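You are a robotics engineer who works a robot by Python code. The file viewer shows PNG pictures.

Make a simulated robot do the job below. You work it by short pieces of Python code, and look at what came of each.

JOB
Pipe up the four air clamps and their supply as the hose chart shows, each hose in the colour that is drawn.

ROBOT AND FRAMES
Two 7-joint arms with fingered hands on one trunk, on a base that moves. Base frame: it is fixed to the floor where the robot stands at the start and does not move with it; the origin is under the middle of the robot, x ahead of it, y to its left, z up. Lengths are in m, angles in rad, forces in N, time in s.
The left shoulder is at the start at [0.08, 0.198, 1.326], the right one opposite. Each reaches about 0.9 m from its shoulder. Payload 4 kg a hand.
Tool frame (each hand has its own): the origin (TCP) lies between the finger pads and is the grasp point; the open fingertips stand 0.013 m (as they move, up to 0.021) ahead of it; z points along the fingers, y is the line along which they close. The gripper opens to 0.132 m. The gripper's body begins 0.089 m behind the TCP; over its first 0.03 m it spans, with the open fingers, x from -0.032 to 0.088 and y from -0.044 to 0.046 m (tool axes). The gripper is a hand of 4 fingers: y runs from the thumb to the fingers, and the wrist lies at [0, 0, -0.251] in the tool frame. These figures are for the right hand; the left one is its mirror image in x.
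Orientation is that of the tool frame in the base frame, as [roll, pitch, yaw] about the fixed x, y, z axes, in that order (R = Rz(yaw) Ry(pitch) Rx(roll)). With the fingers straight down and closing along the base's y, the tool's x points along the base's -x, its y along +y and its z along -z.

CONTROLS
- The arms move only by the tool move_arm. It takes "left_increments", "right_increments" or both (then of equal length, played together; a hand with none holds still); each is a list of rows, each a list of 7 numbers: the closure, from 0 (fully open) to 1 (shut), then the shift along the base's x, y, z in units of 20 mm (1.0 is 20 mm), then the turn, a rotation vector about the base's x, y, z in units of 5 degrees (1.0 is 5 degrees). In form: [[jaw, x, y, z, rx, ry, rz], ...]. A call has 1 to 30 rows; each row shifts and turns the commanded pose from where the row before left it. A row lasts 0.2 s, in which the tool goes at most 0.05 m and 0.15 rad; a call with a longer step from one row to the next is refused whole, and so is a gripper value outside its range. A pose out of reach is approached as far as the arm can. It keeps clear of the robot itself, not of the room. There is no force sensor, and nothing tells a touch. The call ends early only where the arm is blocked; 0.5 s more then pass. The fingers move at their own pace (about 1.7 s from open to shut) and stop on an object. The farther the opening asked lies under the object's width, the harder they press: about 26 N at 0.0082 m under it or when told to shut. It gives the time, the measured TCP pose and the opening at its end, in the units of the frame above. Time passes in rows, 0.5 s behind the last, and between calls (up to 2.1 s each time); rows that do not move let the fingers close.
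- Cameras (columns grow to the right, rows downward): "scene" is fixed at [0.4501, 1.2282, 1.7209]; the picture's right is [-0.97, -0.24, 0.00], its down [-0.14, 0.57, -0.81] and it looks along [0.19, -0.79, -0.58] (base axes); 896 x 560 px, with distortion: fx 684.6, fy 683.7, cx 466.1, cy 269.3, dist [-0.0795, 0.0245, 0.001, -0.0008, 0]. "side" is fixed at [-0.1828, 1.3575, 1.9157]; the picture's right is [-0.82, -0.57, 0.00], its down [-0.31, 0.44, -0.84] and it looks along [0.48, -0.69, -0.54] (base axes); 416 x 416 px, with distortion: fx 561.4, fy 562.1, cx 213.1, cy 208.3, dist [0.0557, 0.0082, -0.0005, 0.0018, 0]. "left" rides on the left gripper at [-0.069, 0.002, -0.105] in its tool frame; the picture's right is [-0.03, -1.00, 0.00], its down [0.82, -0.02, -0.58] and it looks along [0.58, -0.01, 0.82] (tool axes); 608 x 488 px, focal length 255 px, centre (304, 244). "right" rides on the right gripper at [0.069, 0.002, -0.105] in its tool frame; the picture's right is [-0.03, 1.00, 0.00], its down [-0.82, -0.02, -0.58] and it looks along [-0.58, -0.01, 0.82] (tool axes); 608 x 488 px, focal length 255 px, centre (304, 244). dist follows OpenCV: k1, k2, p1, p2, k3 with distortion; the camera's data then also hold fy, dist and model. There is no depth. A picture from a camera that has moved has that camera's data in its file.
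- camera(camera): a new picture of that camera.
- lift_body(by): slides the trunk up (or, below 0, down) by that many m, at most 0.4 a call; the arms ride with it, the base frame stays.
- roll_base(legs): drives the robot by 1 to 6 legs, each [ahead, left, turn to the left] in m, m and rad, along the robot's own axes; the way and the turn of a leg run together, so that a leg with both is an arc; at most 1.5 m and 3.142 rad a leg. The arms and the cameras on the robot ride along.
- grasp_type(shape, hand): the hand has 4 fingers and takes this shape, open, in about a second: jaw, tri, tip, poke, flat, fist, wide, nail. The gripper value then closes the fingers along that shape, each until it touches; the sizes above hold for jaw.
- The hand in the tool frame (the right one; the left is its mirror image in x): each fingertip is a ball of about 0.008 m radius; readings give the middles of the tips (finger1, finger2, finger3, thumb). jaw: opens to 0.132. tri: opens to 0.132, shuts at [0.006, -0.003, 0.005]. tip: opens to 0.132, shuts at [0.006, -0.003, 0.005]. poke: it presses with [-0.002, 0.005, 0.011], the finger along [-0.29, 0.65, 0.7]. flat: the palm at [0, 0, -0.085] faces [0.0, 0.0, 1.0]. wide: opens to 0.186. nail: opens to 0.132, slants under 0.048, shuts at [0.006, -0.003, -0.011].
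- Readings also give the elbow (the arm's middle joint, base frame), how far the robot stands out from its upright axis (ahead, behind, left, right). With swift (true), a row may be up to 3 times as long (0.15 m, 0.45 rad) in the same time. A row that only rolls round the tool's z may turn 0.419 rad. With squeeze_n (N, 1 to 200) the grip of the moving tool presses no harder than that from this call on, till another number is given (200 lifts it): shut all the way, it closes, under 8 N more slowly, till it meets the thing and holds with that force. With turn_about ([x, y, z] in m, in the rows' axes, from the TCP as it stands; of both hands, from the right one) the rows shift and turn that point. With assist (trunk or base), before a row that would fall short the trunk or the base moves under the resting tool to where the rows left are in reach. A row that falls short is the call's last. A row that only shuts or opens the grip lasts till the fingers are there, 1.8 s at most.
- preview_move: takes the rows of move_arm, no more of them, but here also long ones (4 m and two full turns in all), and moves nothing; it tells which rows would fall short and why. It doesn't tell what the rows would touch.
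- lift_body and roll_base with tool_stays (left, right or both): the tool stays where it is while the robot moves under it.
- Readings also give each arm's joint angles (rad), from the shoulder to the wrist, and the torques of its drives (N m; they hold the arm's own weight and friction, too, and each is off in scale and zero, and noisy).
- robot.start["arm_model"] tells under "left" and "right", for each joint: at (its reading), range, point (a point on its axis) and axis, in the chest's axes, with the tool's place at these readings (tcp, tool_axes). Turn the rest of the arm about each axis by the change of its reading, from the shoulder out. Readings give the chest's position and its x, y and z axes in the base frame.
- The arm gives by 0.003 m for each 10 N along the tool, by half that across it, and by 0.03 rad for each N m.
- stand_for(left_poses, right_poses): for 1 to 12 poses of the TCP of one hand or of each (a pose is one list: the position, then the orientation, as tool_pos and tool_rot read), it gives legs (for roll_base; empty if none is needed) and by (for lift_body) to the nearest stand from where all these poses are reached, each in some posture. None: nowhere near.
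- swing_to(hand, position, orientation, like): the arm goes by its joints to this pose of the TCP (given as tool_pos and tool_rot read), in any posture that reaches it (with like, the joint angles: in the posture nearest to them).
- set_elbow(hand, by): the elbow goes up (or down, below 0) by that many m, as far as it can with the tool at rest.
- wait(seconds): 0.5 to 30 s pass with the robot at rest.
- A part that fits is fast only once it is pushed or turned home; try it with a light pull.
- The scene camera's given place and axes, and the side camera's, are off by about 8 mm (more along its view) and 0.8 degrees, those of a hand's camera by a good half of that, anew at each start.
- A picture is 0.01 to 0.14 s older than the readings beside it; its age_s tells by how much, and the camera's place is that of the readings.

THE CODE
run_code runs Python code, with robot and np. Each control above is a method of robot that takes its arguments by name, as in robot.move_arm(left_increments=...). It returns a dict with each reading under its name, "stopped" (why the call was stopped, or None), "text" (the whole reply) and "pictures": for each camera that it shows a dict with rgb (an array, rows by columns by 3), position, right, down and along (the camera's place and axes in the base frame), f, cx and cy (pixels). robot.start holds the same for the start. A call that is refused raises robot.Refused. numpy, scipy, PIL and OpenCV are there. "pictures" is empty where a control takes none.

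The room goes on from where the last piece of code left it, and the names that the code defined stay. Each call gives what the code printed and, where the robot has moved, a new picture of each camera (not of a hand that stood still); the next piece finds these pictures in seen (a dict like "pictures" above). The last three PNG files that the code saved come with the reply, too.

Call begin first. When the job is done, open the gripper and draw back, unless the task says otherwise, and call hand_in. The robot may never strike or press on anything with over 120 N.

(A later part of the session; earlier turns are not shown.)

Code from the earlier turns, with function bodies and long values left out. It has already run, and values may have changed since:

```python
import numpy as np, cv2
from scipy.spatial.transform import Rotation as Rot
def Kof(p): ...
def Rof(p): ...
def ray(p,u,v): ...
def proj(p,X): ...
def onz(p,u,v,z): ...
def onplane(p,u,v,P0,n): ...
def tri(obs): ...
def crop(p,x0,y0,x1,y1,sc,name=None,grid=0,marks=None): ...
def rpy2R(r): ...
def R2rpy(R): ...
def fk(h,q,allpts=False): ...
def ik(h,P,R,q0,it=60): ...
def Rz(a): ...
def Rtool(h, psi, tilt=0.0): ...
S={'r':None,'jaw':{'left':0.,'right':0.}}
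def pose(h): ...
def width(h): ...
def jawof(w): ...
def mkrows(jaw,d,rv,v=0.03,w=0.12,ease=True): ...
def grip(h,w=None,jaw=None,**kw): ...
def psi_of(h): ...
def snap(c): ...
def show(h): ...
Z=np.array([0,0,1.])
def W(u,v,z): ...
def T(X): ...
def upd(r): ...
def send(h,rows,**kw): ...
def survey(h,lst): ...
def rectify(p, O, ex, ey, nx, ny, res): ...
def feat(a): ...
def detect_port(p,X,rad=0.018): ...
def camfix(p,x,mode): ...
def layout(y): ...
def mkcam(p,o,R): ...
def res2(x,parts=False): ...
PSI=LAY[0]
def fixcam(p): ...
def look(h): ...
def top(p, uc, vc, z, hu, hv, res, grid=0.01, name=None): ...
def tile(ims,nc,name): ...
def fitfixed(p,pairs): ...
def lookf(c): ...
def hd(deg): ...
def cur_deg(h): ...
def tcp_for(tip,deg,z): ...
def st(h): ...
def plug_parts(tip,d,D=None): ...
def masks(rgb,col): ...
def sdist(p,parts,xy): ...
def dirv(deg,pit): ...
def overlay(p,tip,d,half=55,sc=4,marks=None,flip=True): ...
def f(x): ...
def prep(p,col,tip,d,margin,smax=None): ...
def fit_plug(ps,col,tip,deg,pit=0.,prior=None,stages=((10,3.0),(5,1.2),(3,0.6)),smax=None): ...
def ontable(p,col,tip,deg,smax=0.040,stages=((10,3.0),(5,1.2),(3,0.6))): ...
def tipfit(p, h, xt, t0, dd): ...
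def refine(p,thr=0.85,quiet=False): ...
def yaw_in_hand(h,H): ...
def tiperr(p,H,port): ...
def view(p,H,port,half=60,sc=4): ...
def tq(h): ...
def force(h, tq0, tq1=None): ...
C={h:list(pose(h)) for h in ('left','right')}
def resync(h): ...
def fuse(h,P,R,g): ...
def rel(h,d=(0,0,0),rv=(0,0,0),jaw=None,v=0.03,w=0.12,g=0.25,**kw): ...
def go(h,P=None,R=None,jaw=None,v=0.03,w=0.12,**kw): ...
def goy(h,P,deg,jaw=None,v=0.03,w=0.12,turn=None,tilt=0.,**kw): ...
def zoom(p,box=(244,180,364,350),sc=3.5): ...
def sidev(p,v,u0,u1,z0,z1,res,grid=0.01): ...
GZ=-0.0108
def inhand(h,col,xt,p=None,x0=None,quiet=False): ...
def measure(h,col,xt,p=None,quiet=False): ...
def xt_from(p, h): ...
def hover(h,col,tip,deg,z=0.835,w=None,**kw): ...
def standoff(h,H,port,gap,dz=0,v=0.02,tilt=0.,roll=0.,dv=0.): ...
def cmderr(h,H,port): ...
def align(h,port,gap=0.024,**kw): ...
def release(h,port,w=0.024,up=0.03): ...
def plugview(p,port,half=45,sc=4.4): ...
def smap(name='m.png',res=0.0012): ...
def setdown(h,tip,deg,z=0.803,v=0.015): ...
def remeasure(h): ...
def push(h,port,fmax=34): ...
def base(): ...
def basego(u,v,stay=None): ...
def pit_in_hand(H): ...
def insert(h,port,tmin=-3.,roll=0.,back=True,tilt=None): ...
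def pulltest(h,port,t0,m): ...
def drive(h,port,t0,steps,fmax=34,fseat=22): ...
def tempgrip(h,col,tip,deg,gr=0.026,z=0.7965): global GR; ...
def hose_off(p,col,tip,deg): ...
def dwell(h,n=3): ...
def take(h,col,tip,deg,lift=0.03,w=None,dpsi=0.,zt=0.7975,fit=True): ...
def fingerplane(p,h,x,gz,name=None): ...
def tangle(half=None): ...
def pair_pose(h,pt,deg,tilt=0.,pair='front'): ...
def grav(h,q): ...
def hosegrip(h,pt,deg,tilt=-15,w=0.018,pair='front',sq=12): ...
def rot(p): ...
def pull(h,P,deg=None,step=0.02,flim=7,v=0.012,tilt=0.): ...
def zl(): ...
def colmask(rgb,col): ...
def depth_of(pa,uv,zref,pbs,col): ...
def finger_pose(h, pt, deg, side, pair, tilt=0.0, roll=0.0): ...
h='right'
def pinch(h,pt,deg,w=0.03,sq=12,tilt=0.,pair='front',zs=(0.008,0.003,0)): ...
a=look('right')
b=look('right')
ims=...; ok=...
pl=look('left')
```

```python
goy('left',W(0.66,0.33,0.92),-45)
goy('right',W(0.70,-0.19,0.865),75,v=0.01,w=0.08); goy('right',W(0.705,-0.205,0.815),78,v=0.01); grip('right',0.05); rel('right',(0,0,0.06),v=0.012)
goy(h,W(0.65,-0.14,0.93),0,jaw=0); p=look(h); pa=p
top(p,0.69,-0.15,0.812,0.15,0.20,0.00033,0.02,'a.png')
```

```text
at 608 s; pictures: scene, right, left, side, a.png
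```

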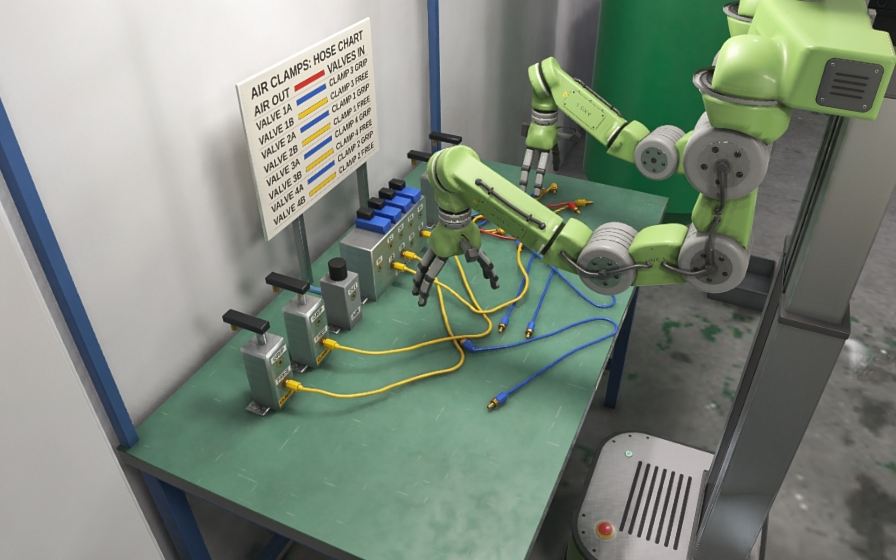

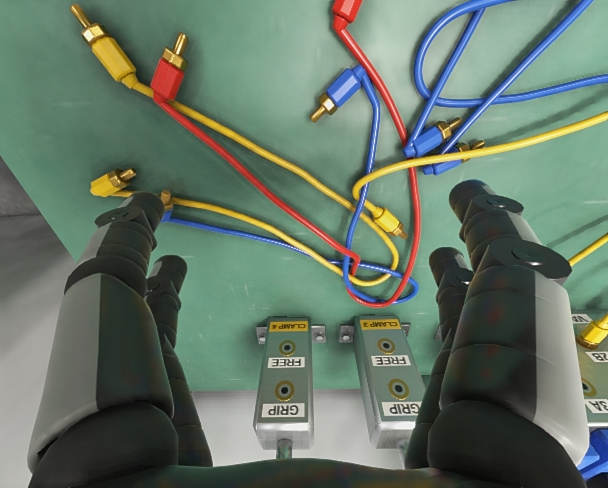

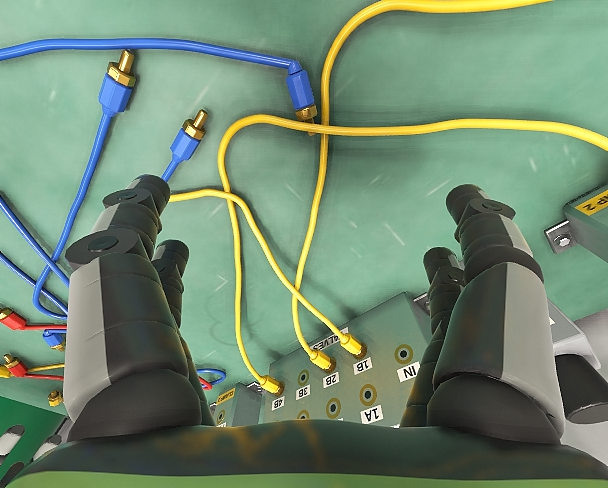

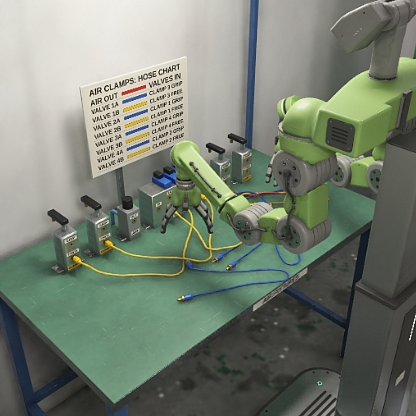

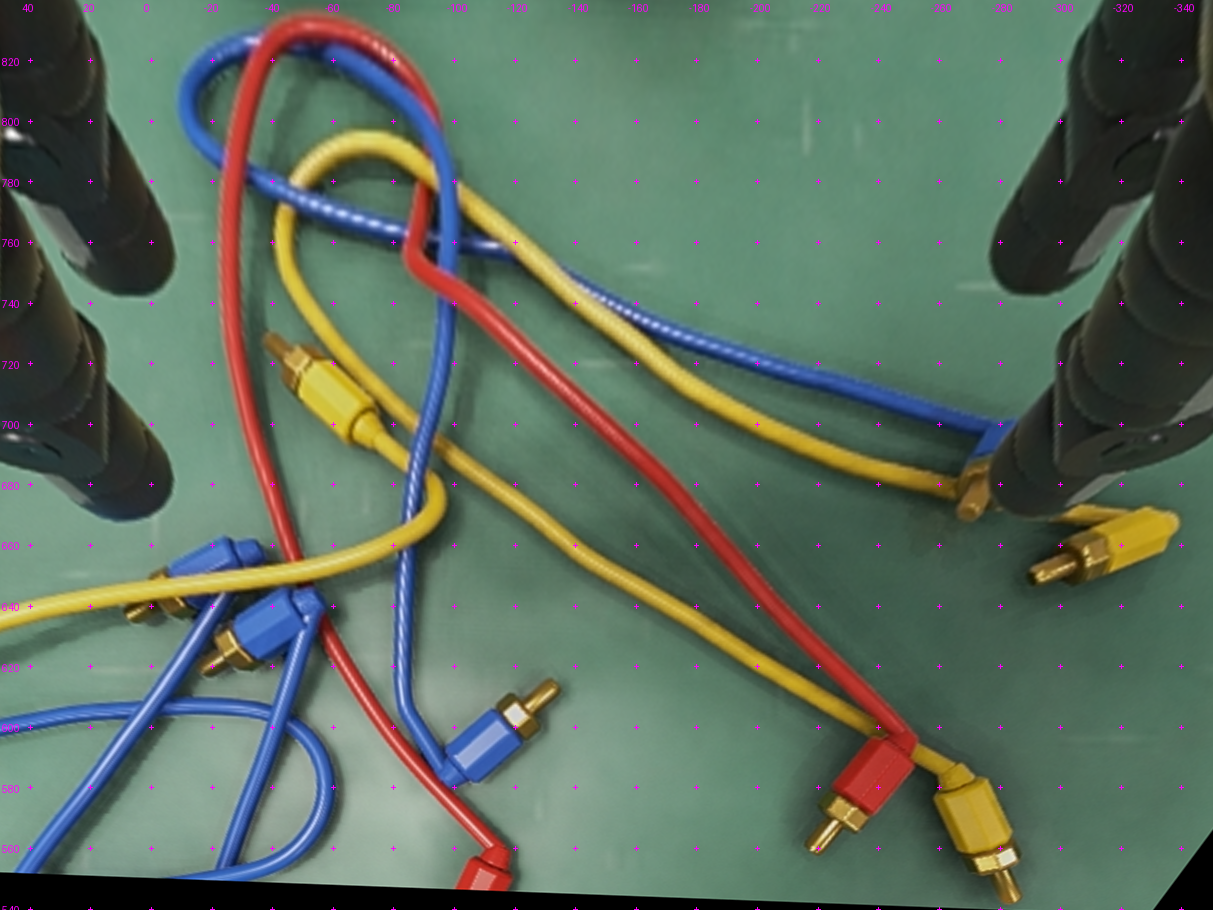

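```python
goy('right',W(0.66,-0.27,0.92),20)
goy('left',W(0.63,0.10,0.89),-75,jaw=jawof(0.05)); pl=look('left')
r_=depth_of(pa,(0.640,0.030),0.812,[pl],'yellow'); depth_of(pa,(0.675,-0.095),0.812,[pl],'yellow')
pinch('left',(0.640,0.05,0.813),-74,w=0.024)
def zl(): return crop(look('left'),184,200,424,430,2.2).rotate(180)
ims=[zl()]
go('left',C['left'][0]+W(0,0,0.03),Rtool('left',PSI+np.radians(-74),np.radians(15)),v=0.01,w=0.06); ims.append(zl())
go('left',C['left'][0]+W(0.0,-0.05,0.0),v=0.01); ims.append(zl())
s=lookf('scene'); tile(ims+[rot(look('right'))],4,'a.png')
```

```text
(0.64, 0.03) yellow [([0.6377, 0.0235, 0.8205], 14)]
(0.675, -0.095) yellow [([0.6728, -0.096, 0.817], 11)]
dz 0 F [ 0.   2.3 -1.5] tips [ 0.0063  0.0081 -0.0074 -0.0025]
at 623 s; pictures: scene, right, left, side
```

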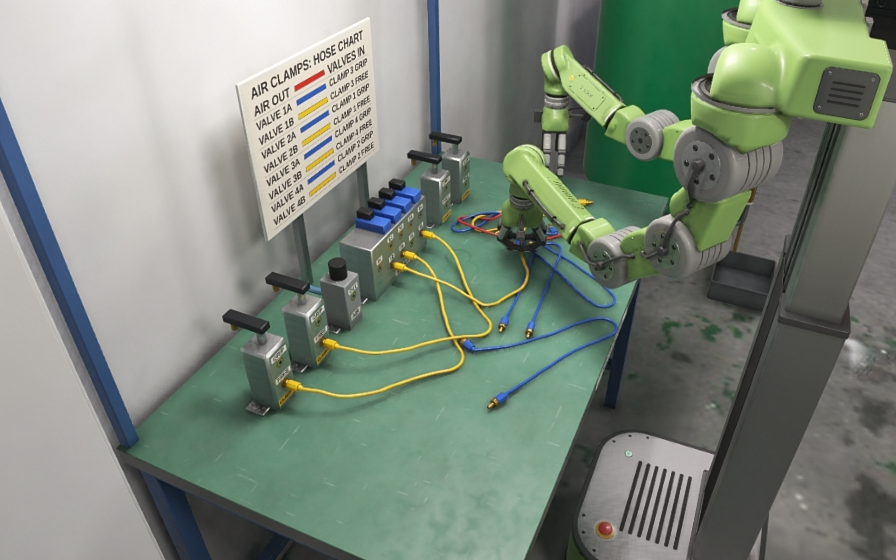

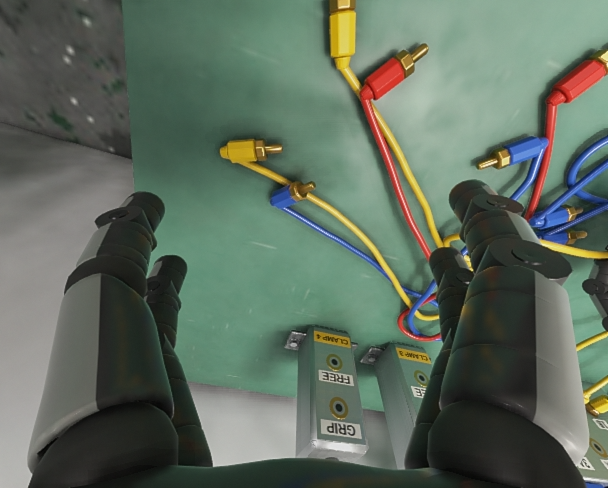

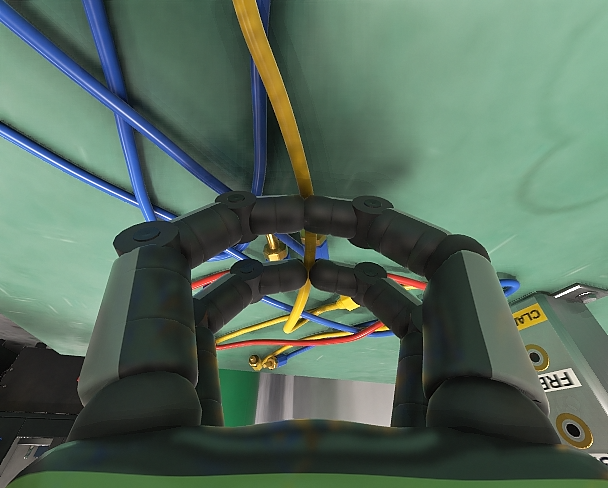

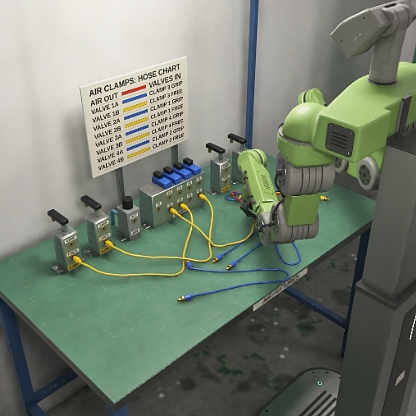

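```python
goy('right',W(0.70,-0.24,0.90),75); pr=look('right')
tile(ims[1:]+[crop(pr,190,150,430,380,2.2).rotate(180)],3,'b.png')
```

```text
at 625 s; pictures: scene, right, side, b.png
```

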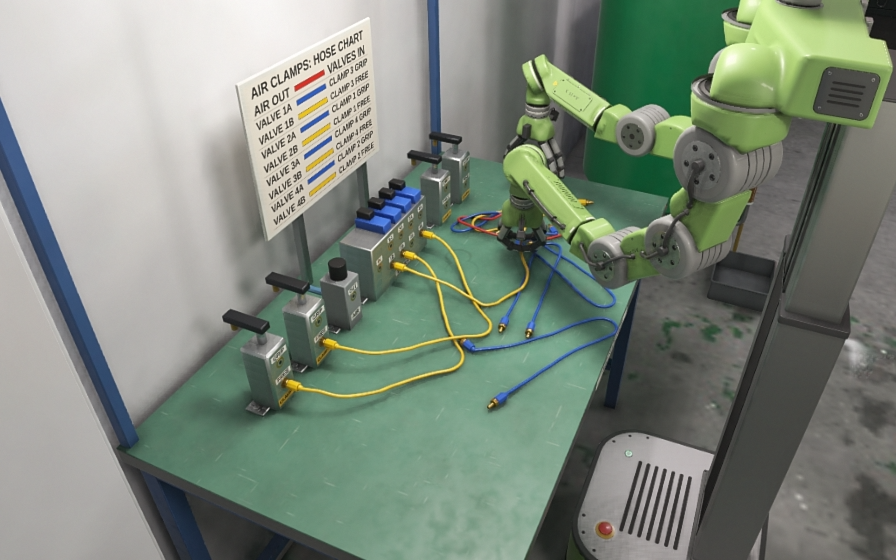

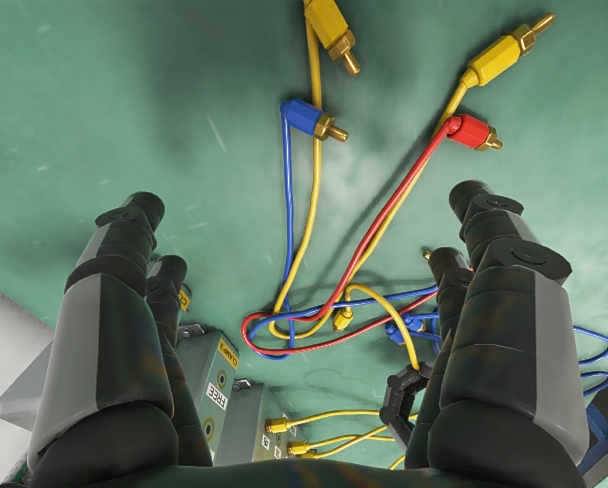

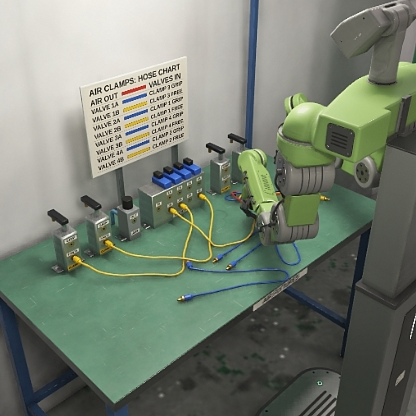

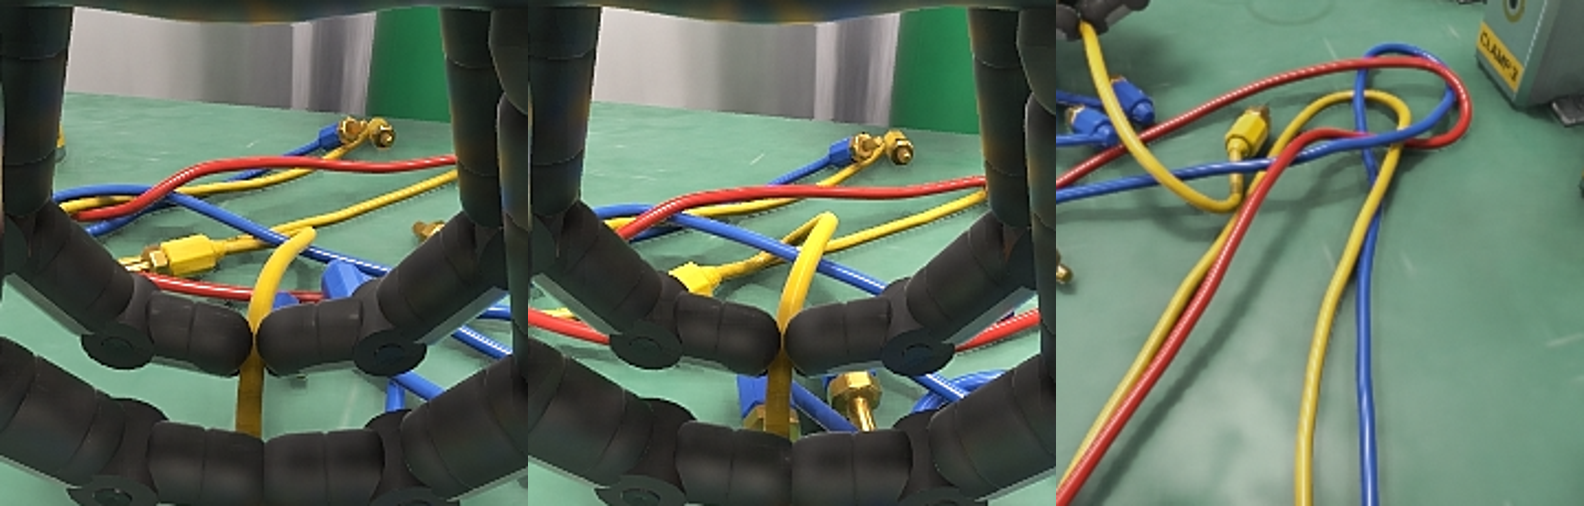

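```python
goy('right',W(0.70,-0.29,0.90),80)
def zr(): return crop(look('right'),200,200,440,420,2.2).rotate(180)
ims=[]
for i in range(3):
    go('left',C['left'][0]+W(0.0,-0.028,-0.003),v=0.01); ims.append(zr())
tile(ims,3,'b.png'); st('left')
```

```text
left uvz [ 0.6353 -0.0635  0.8253] deg -74.0 zax [ 0.0726 -0.2466 -0.9664] w 0.0001 q [-0.737, 0.452, 0.314, 1.009, 2.677, 1.883, 0.419]
at 630 s; pictures: scene, right, left, side, b.png
```

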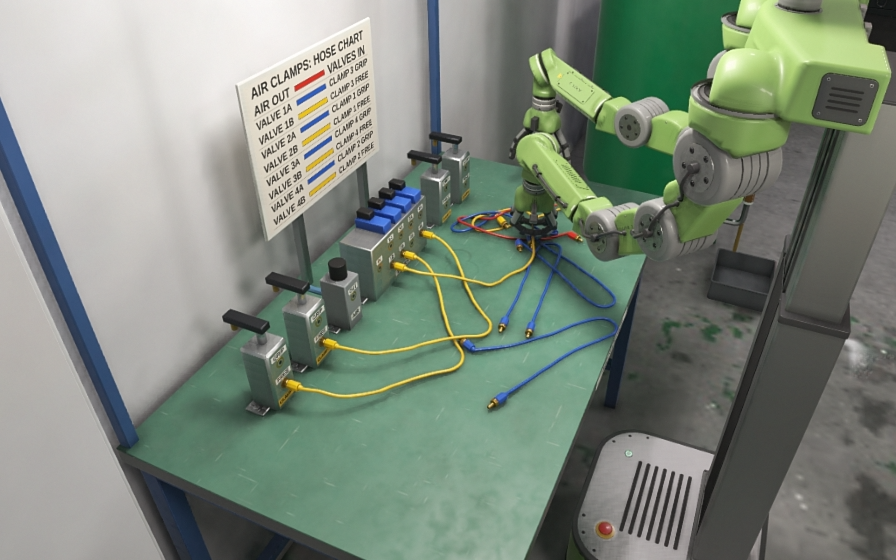

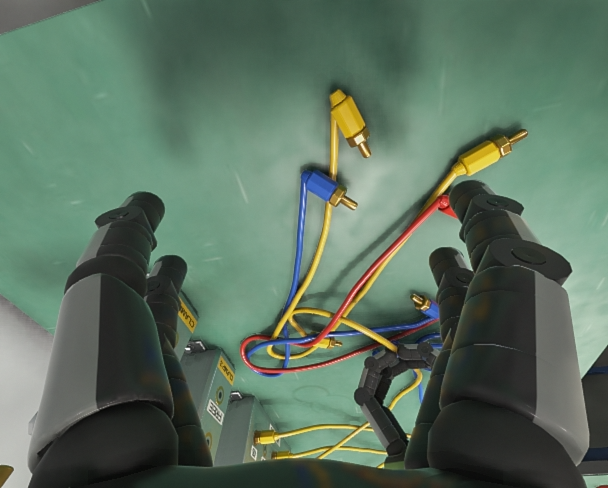

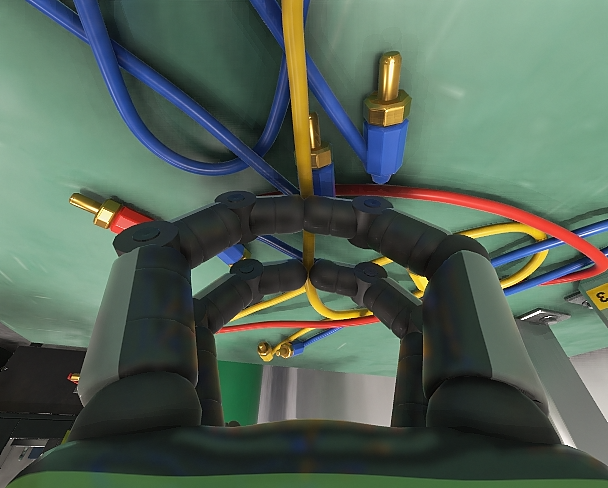

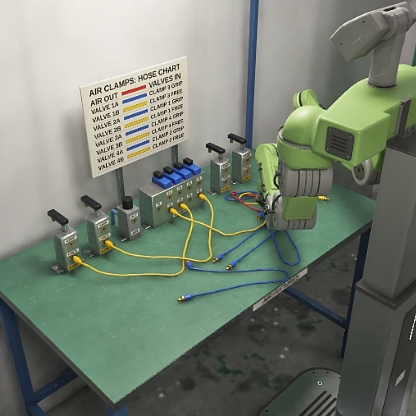

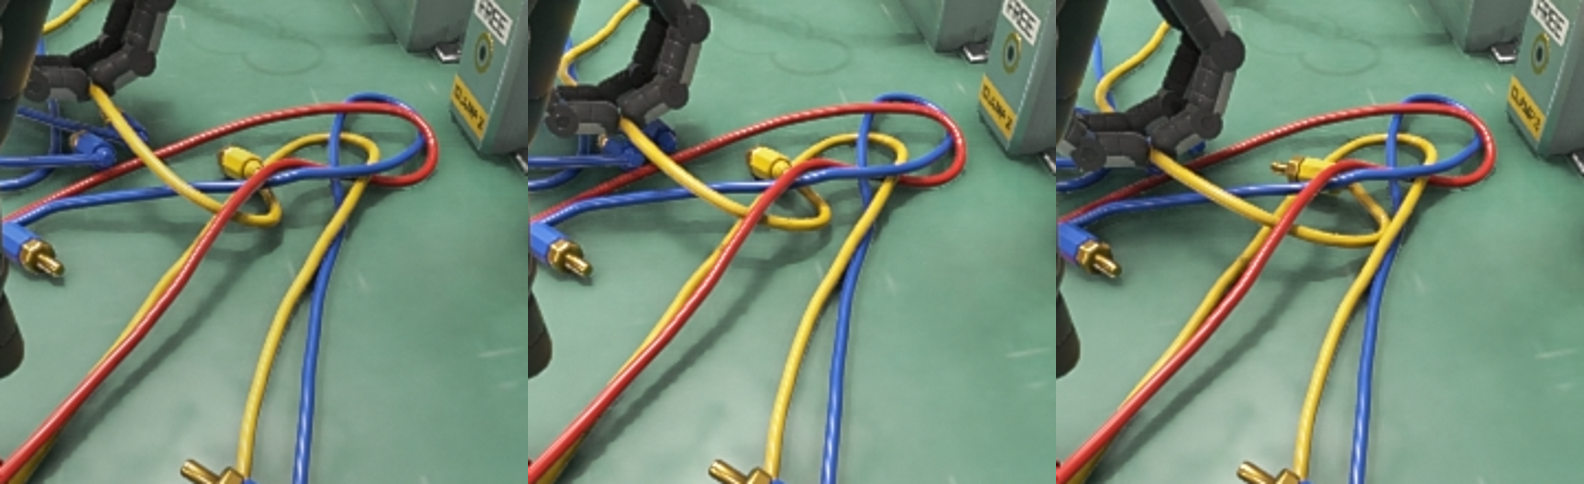

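```python
go('left',C['left'][0]+W(0.0,0.085,0.0),Rtool('left',PSI+np.radians(-74)),v=0.01); go('left',C['left'][0]-Z*0.012); grip('left',0.035); rel('left',(0,0,0.06),v=0.015)
goy('left',W(0.66,0.36,0.92),-30)
goy('right',W(0.70,-0.17,0.89),80); pb=look('right')
goy(h,W(0.65,-0.10,0.90),0,jaw=0); p=look(h); pa=p
tile([top(q,0.70,-0.08,0.812,0.11,0.11,0.0003,0.02) for q in (pa,pb)],2,'a.png')
```

```text
at 644 s; pictures: scene, right, left, side, a.png
```

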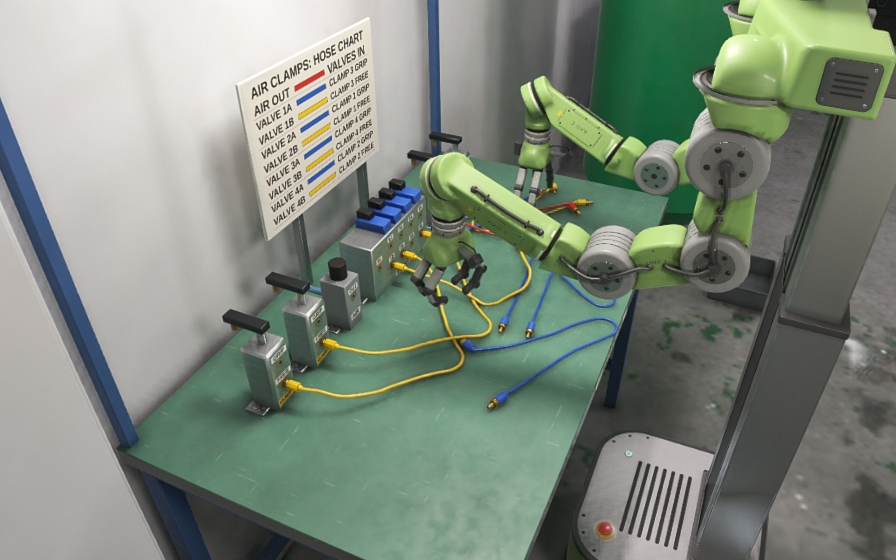

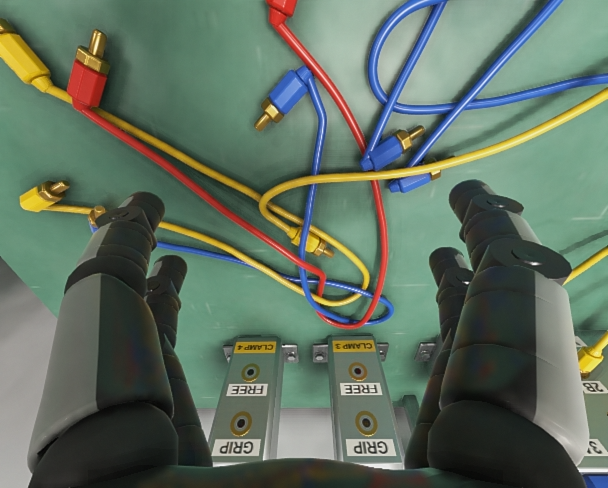

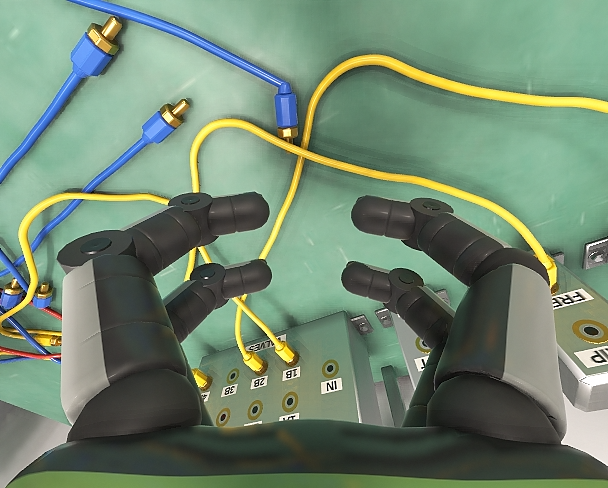

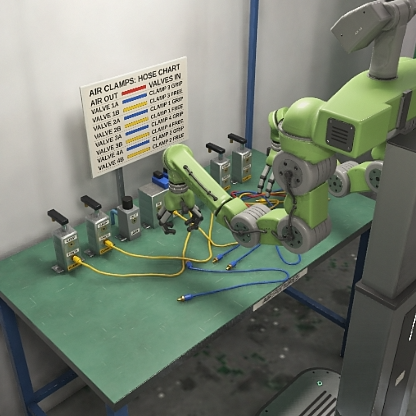

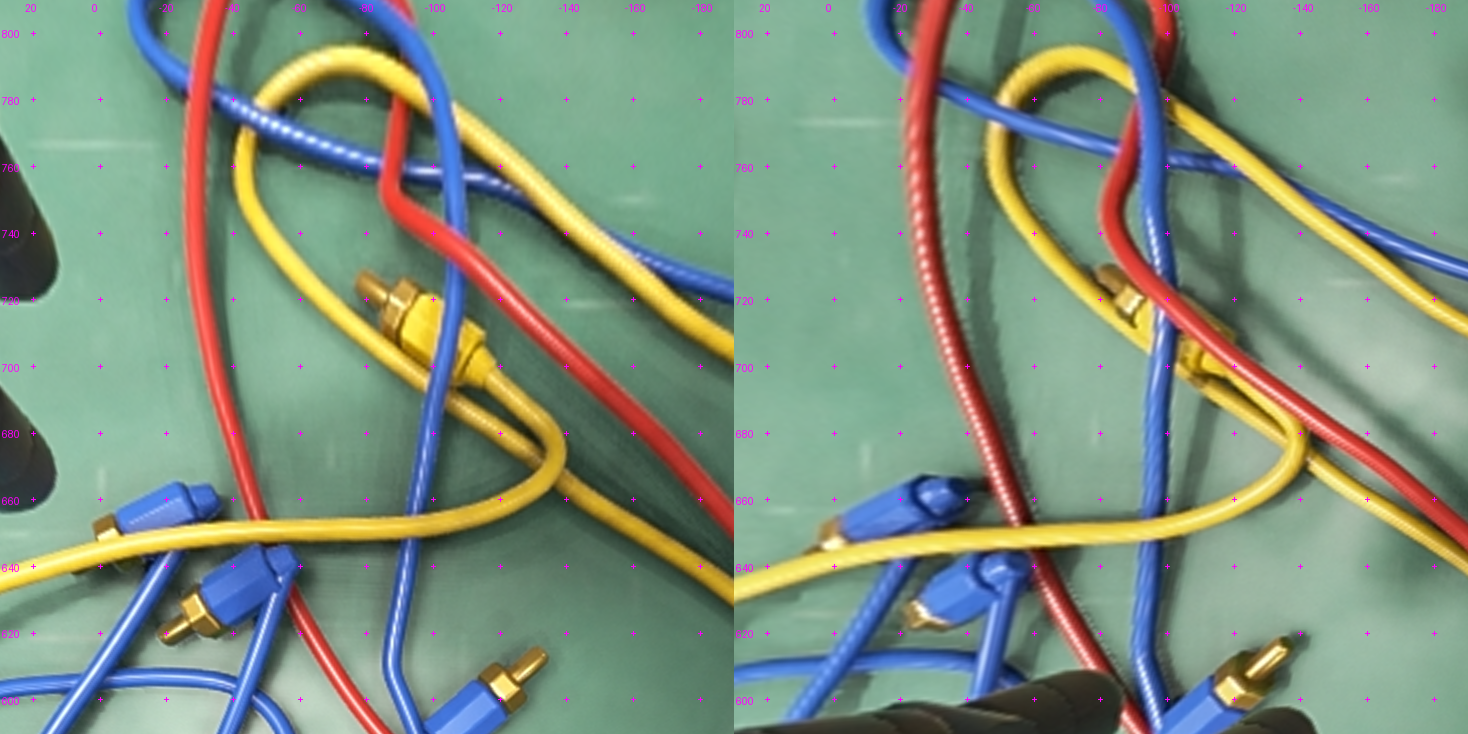

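```python
def hook(h,pt,deg,side,pair,d,z=0.8105,flim=5,step=0.017):
    tl=-14 if pair=='front' else 14; rl=-5*side
    grip(h,jaw=0.)
    P,R=finger_pose(h,(pt[0],pt[1],0.87),deg,side,pair,tl,rl); goy(h,P,deg); go(h,P,R)
    go(h,finger_pose(h,(pt[0],pt[1],0.83),deg,side,pair,tl,rl)[0],v=0.012); t0=tq(h)
    for zz in (0.82,0.814,z):
        if zz<z: continue
        go(h,finger_pose(h,(pt[0],pt[1],zz),deg,side,pair,tl,rl)[0],g=0); F=force(h,t0)
        if F[2]<-3: print('touch at',zz,F.round(1)); rel(h,(0,0,0.002),g=0); break
    a=look(h); ok=True
    for dd in d:
        if ok: ok=pull(h,C[h][0]+W(dd[0],dd[1],0),step=step,flim=flim)
    b=look(h); back=-W(d[-1][0],d[-1][1],0); back*=0.005/np.linalg.norm(back)
    rel(h,back); rel(h,(0,0,0.06),v=0.015); return a,b
a,b=hook(h,(0.669,-0.112),45,1,'front',[(-0.035,-0.045)])
goy(h,W(0.63,-0.12,0.90),0,jaw=0); p=look(h); pa=p
tile([top(pa,0.68,-0.10,0.812,0.11,0.11,0.0003,0.02)],2,'a.png')
```

```text
forces [1.  1.  0.7]
at 659 s; pictures: scene, right, side, a.png
```

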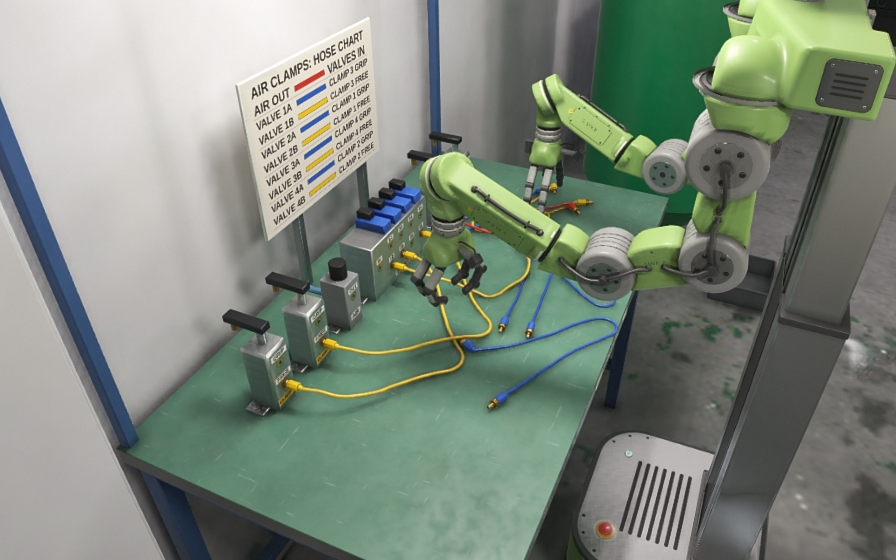

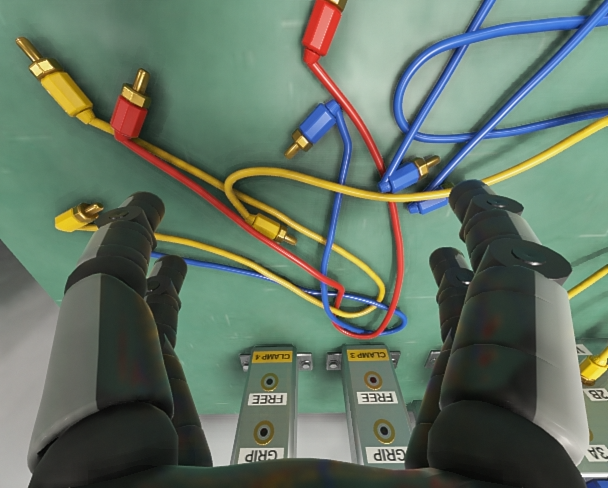

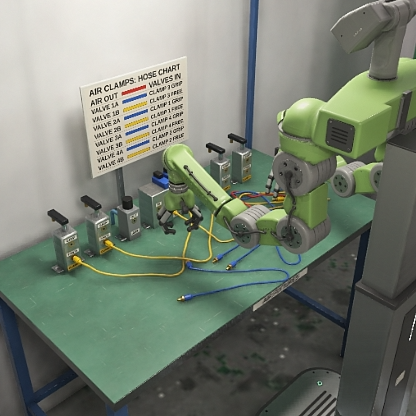

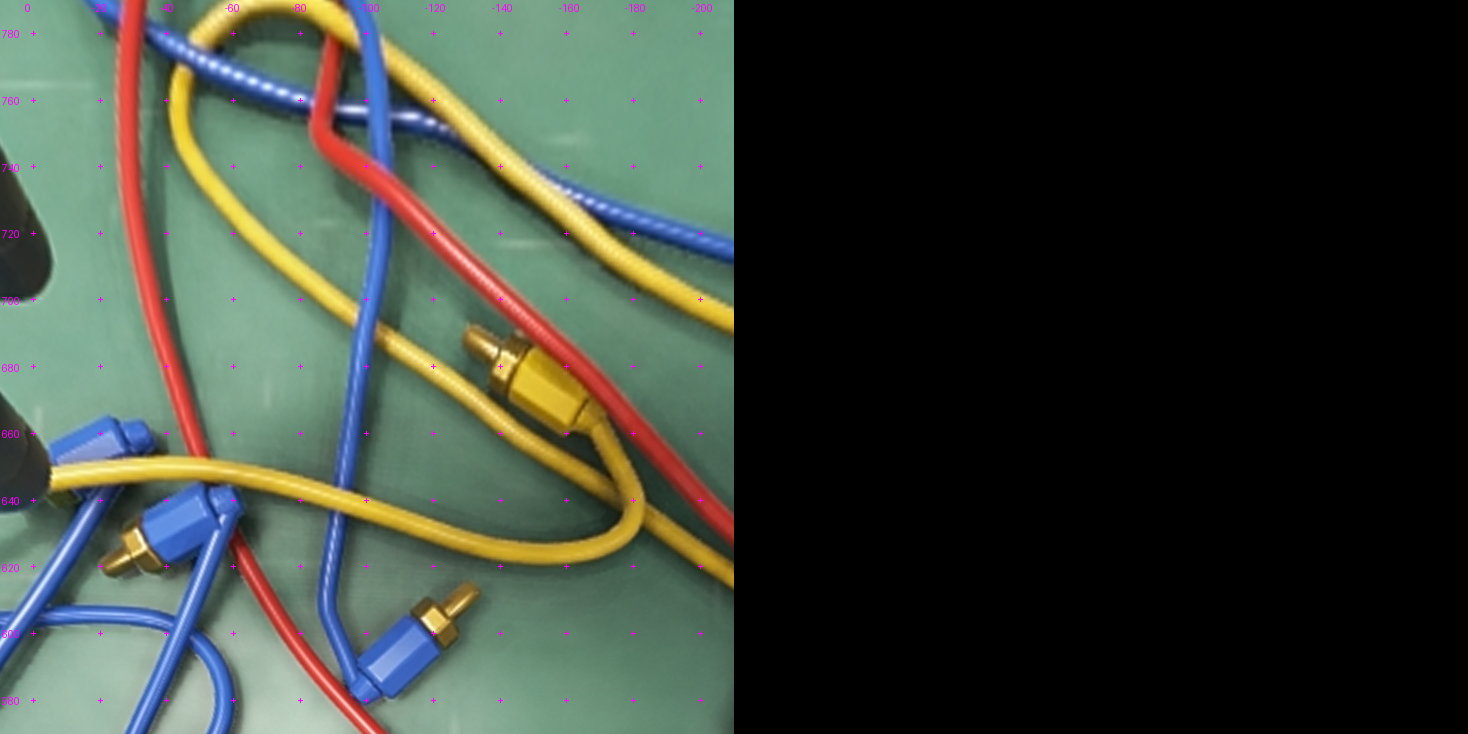

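```python
pinch(h,(0.626,-0.132,0.8115),80,w=0.02); ims=[rot(look(h))]
go(h,C[h][0]+W(-0.02,0,0.025),v=0.008); go(h,C[h][0]+W(0,0,0.075),v=0.012); ims.append(rot(look(h)))
goy(h,W(0.69,0.02,0.90),120,v=0.015,w=0.08); ims.append(rot(look(h)))
tile(ims,3,'a.png')
```

```text
dz 0.008 F [ 1.7 -0.8 -6.3] tips [ 0.0046  0.0061 -0.0037 -0.0046]
at 674 s; pictures: scene, right, side, a.png
```

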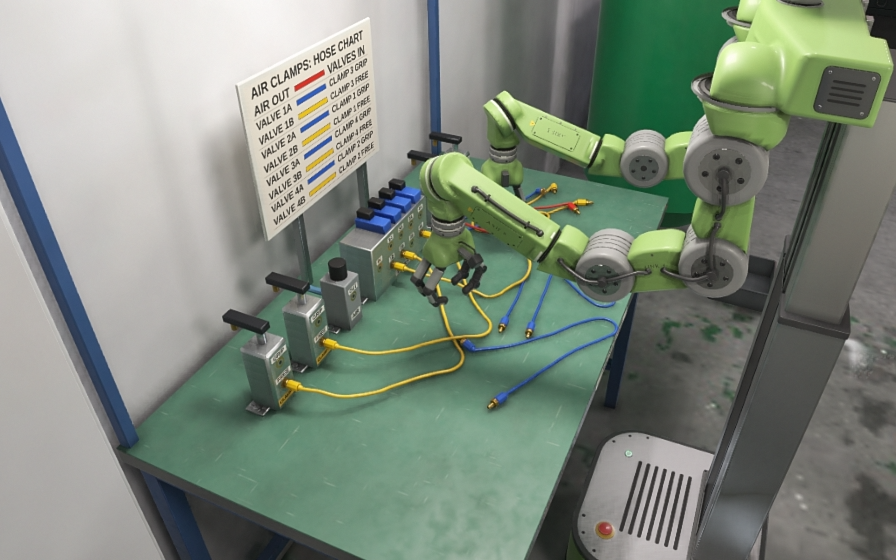

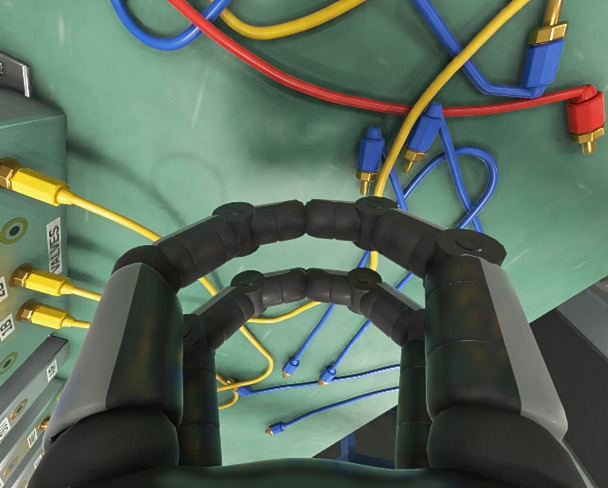

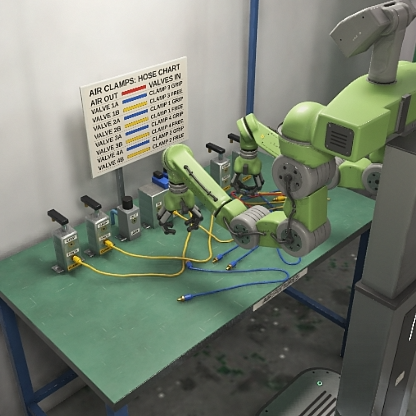

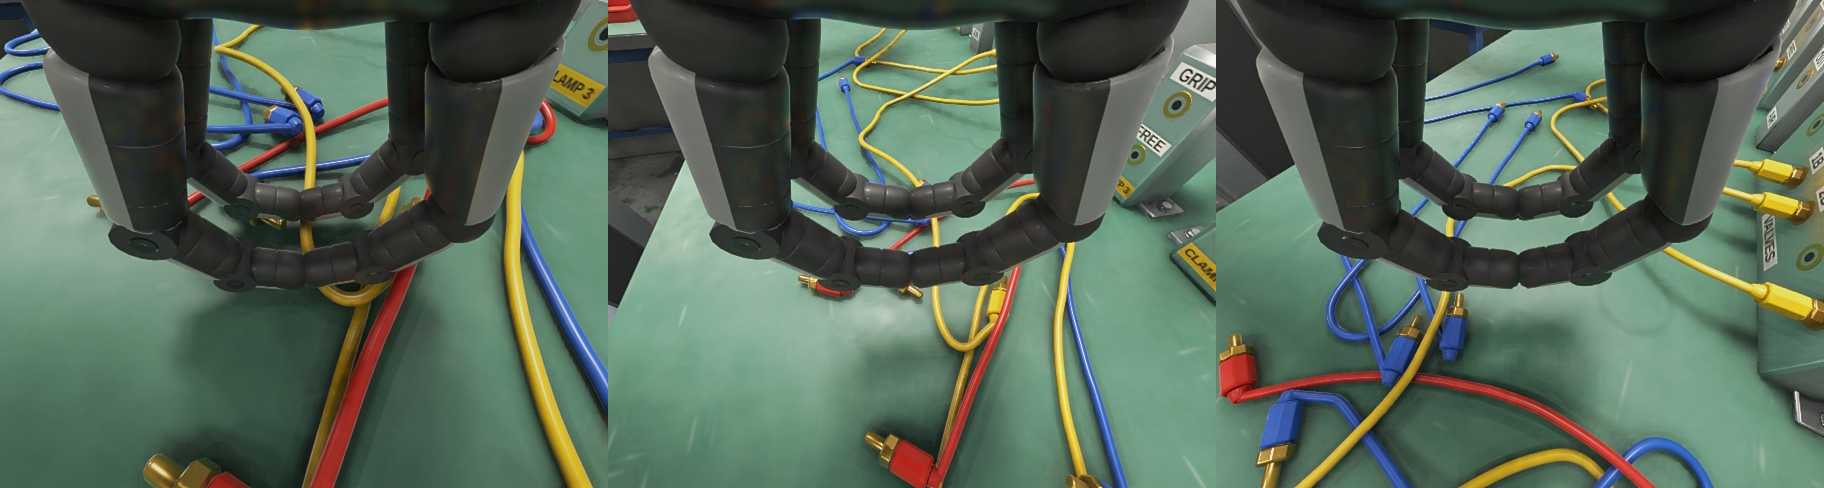

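```python
def pair_pose(h,pt,deg,tilt=0.,pair='front',roll=0.):
    sg=(1 if h=='left' else -1)*(1 if pair=='front' else -1)
    R=Rot.from_rotvec(hd(deg)*np.radians(roll)).as_matrix()@Rtool(h,PSI+np.radians(deg),np.radians(tilt)); return W(*pt)-R@np.array([sg*0.018,0,GZ]),R
def pinch(h,pt,deg,w=0.03,sq=12,tilt=0.,pair='front',zs=(0.008,0.003,0),roll=0.):
    # roll>0 lifts the finger on the left of the heading
    pp=lambda dz: pair_pose(h,(pt[0],pt[1],pt[2]+dz),deg,tilt,pair,roll)
    P,R=pp(0.05); goy(h,P,deg,jaw=jawof(w),tilt=tilt); go(h,P,R)
    go(h,pp(0.016)[0],v=0.012); t0=tq(h)
    for dz in zs:
        go(h,pp(dz)[0],g=0); F=force(h,t0)
        if F[2]<-5: break
    grip(h,jaw=1.0,squeeze_n=sq); dwell(h,3); y=np.array(S['r'][h+'_fingertips'])[:,1]
    gap=(y[0]-y[3],y[1]-y[2]); print('dz',dz,'F',F.round(1),'gaps rear/front',np.round(gap,4))
    return gap[0 if pair=='rear' else 1]>0.0125
goy(h,W(0.62,-0.14,0.89),0,jaw=0); pa=look(h)
im=top(pa,0.65,-0.14,0.812,0.07,0.07,0.0003,0.02)
got=pinch(h,(0.6245,-0.159,0.811),92,w=0.018,tilt=24,pair='rear',roll=-8); ims=[im,rot(look(h))]; print(got)
if got:
    go(h,C[h][0]+W(-0.02,0,0.025),v=0.008); goy(h,C[h][0]+W(0,0,0.075),92,v=0.012); ims.append(rot(look(h)))
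tile(ims,3,'a.png')
```

```text
dz 0 F [-0.3 -0.3 -0.3] gaps rear/front [0.0152 0.0112]
True
at 695 s; pictures: scene, right, side, a.png
```

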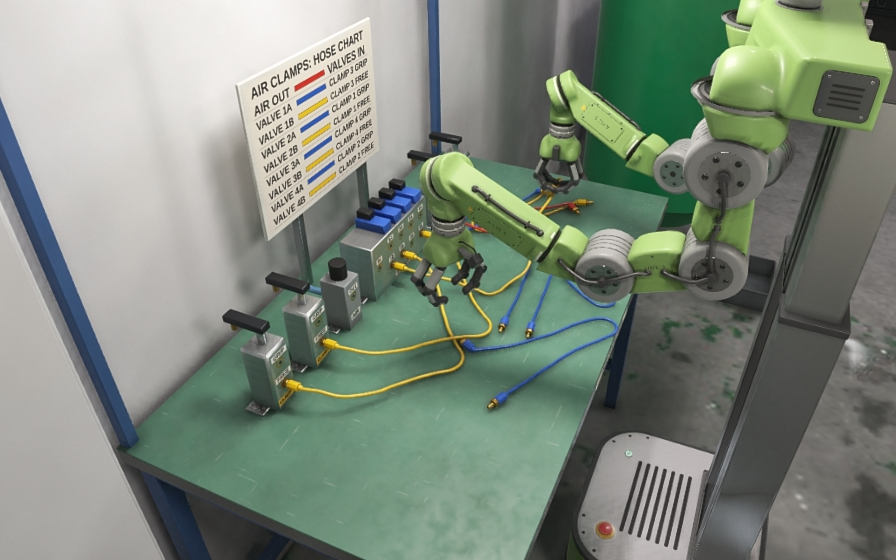

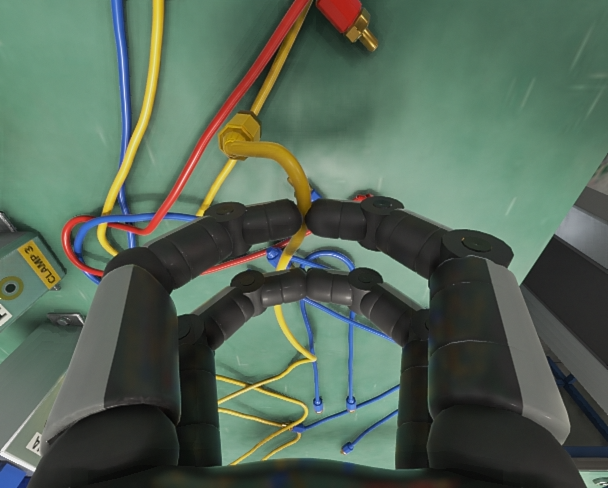

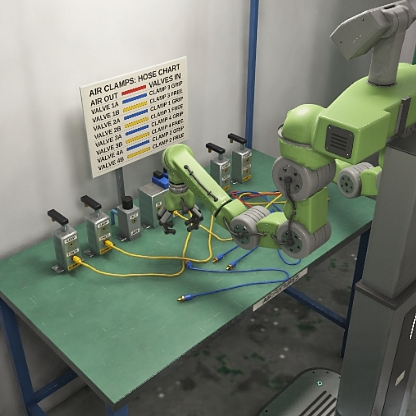

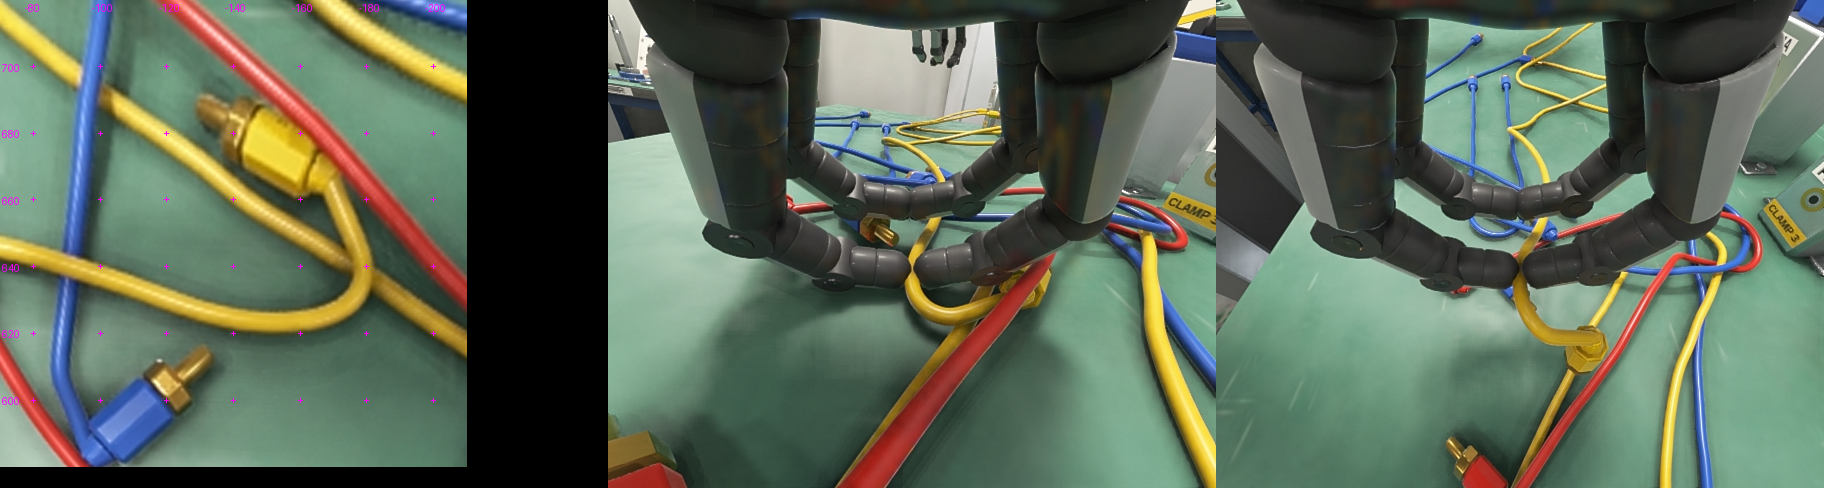

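```python
goy(h,W(0.675,0.082,0.89),135,v=0.015,w=0.08); go(h,W(0.675,0.082,0.85),v=0.012); a=look(h)
go(h,W(0.655,0.062,0.835),v=0.008); go(h,W(0.635,0.045,0.815),v=0.008); b=look(h)
grip(h,0.035); rel(h,(0,0,0.07),v=0.015)
goy(h,W(0.64,-0.08,0.93),0,jaw=0); pa=look(h)
top(pa,0.68,-0.08,0.812,0.16,0.26,0.00042,0.02,'a.png')
```

```text
at 713 s; pictures: scene, right, side, a.png
```

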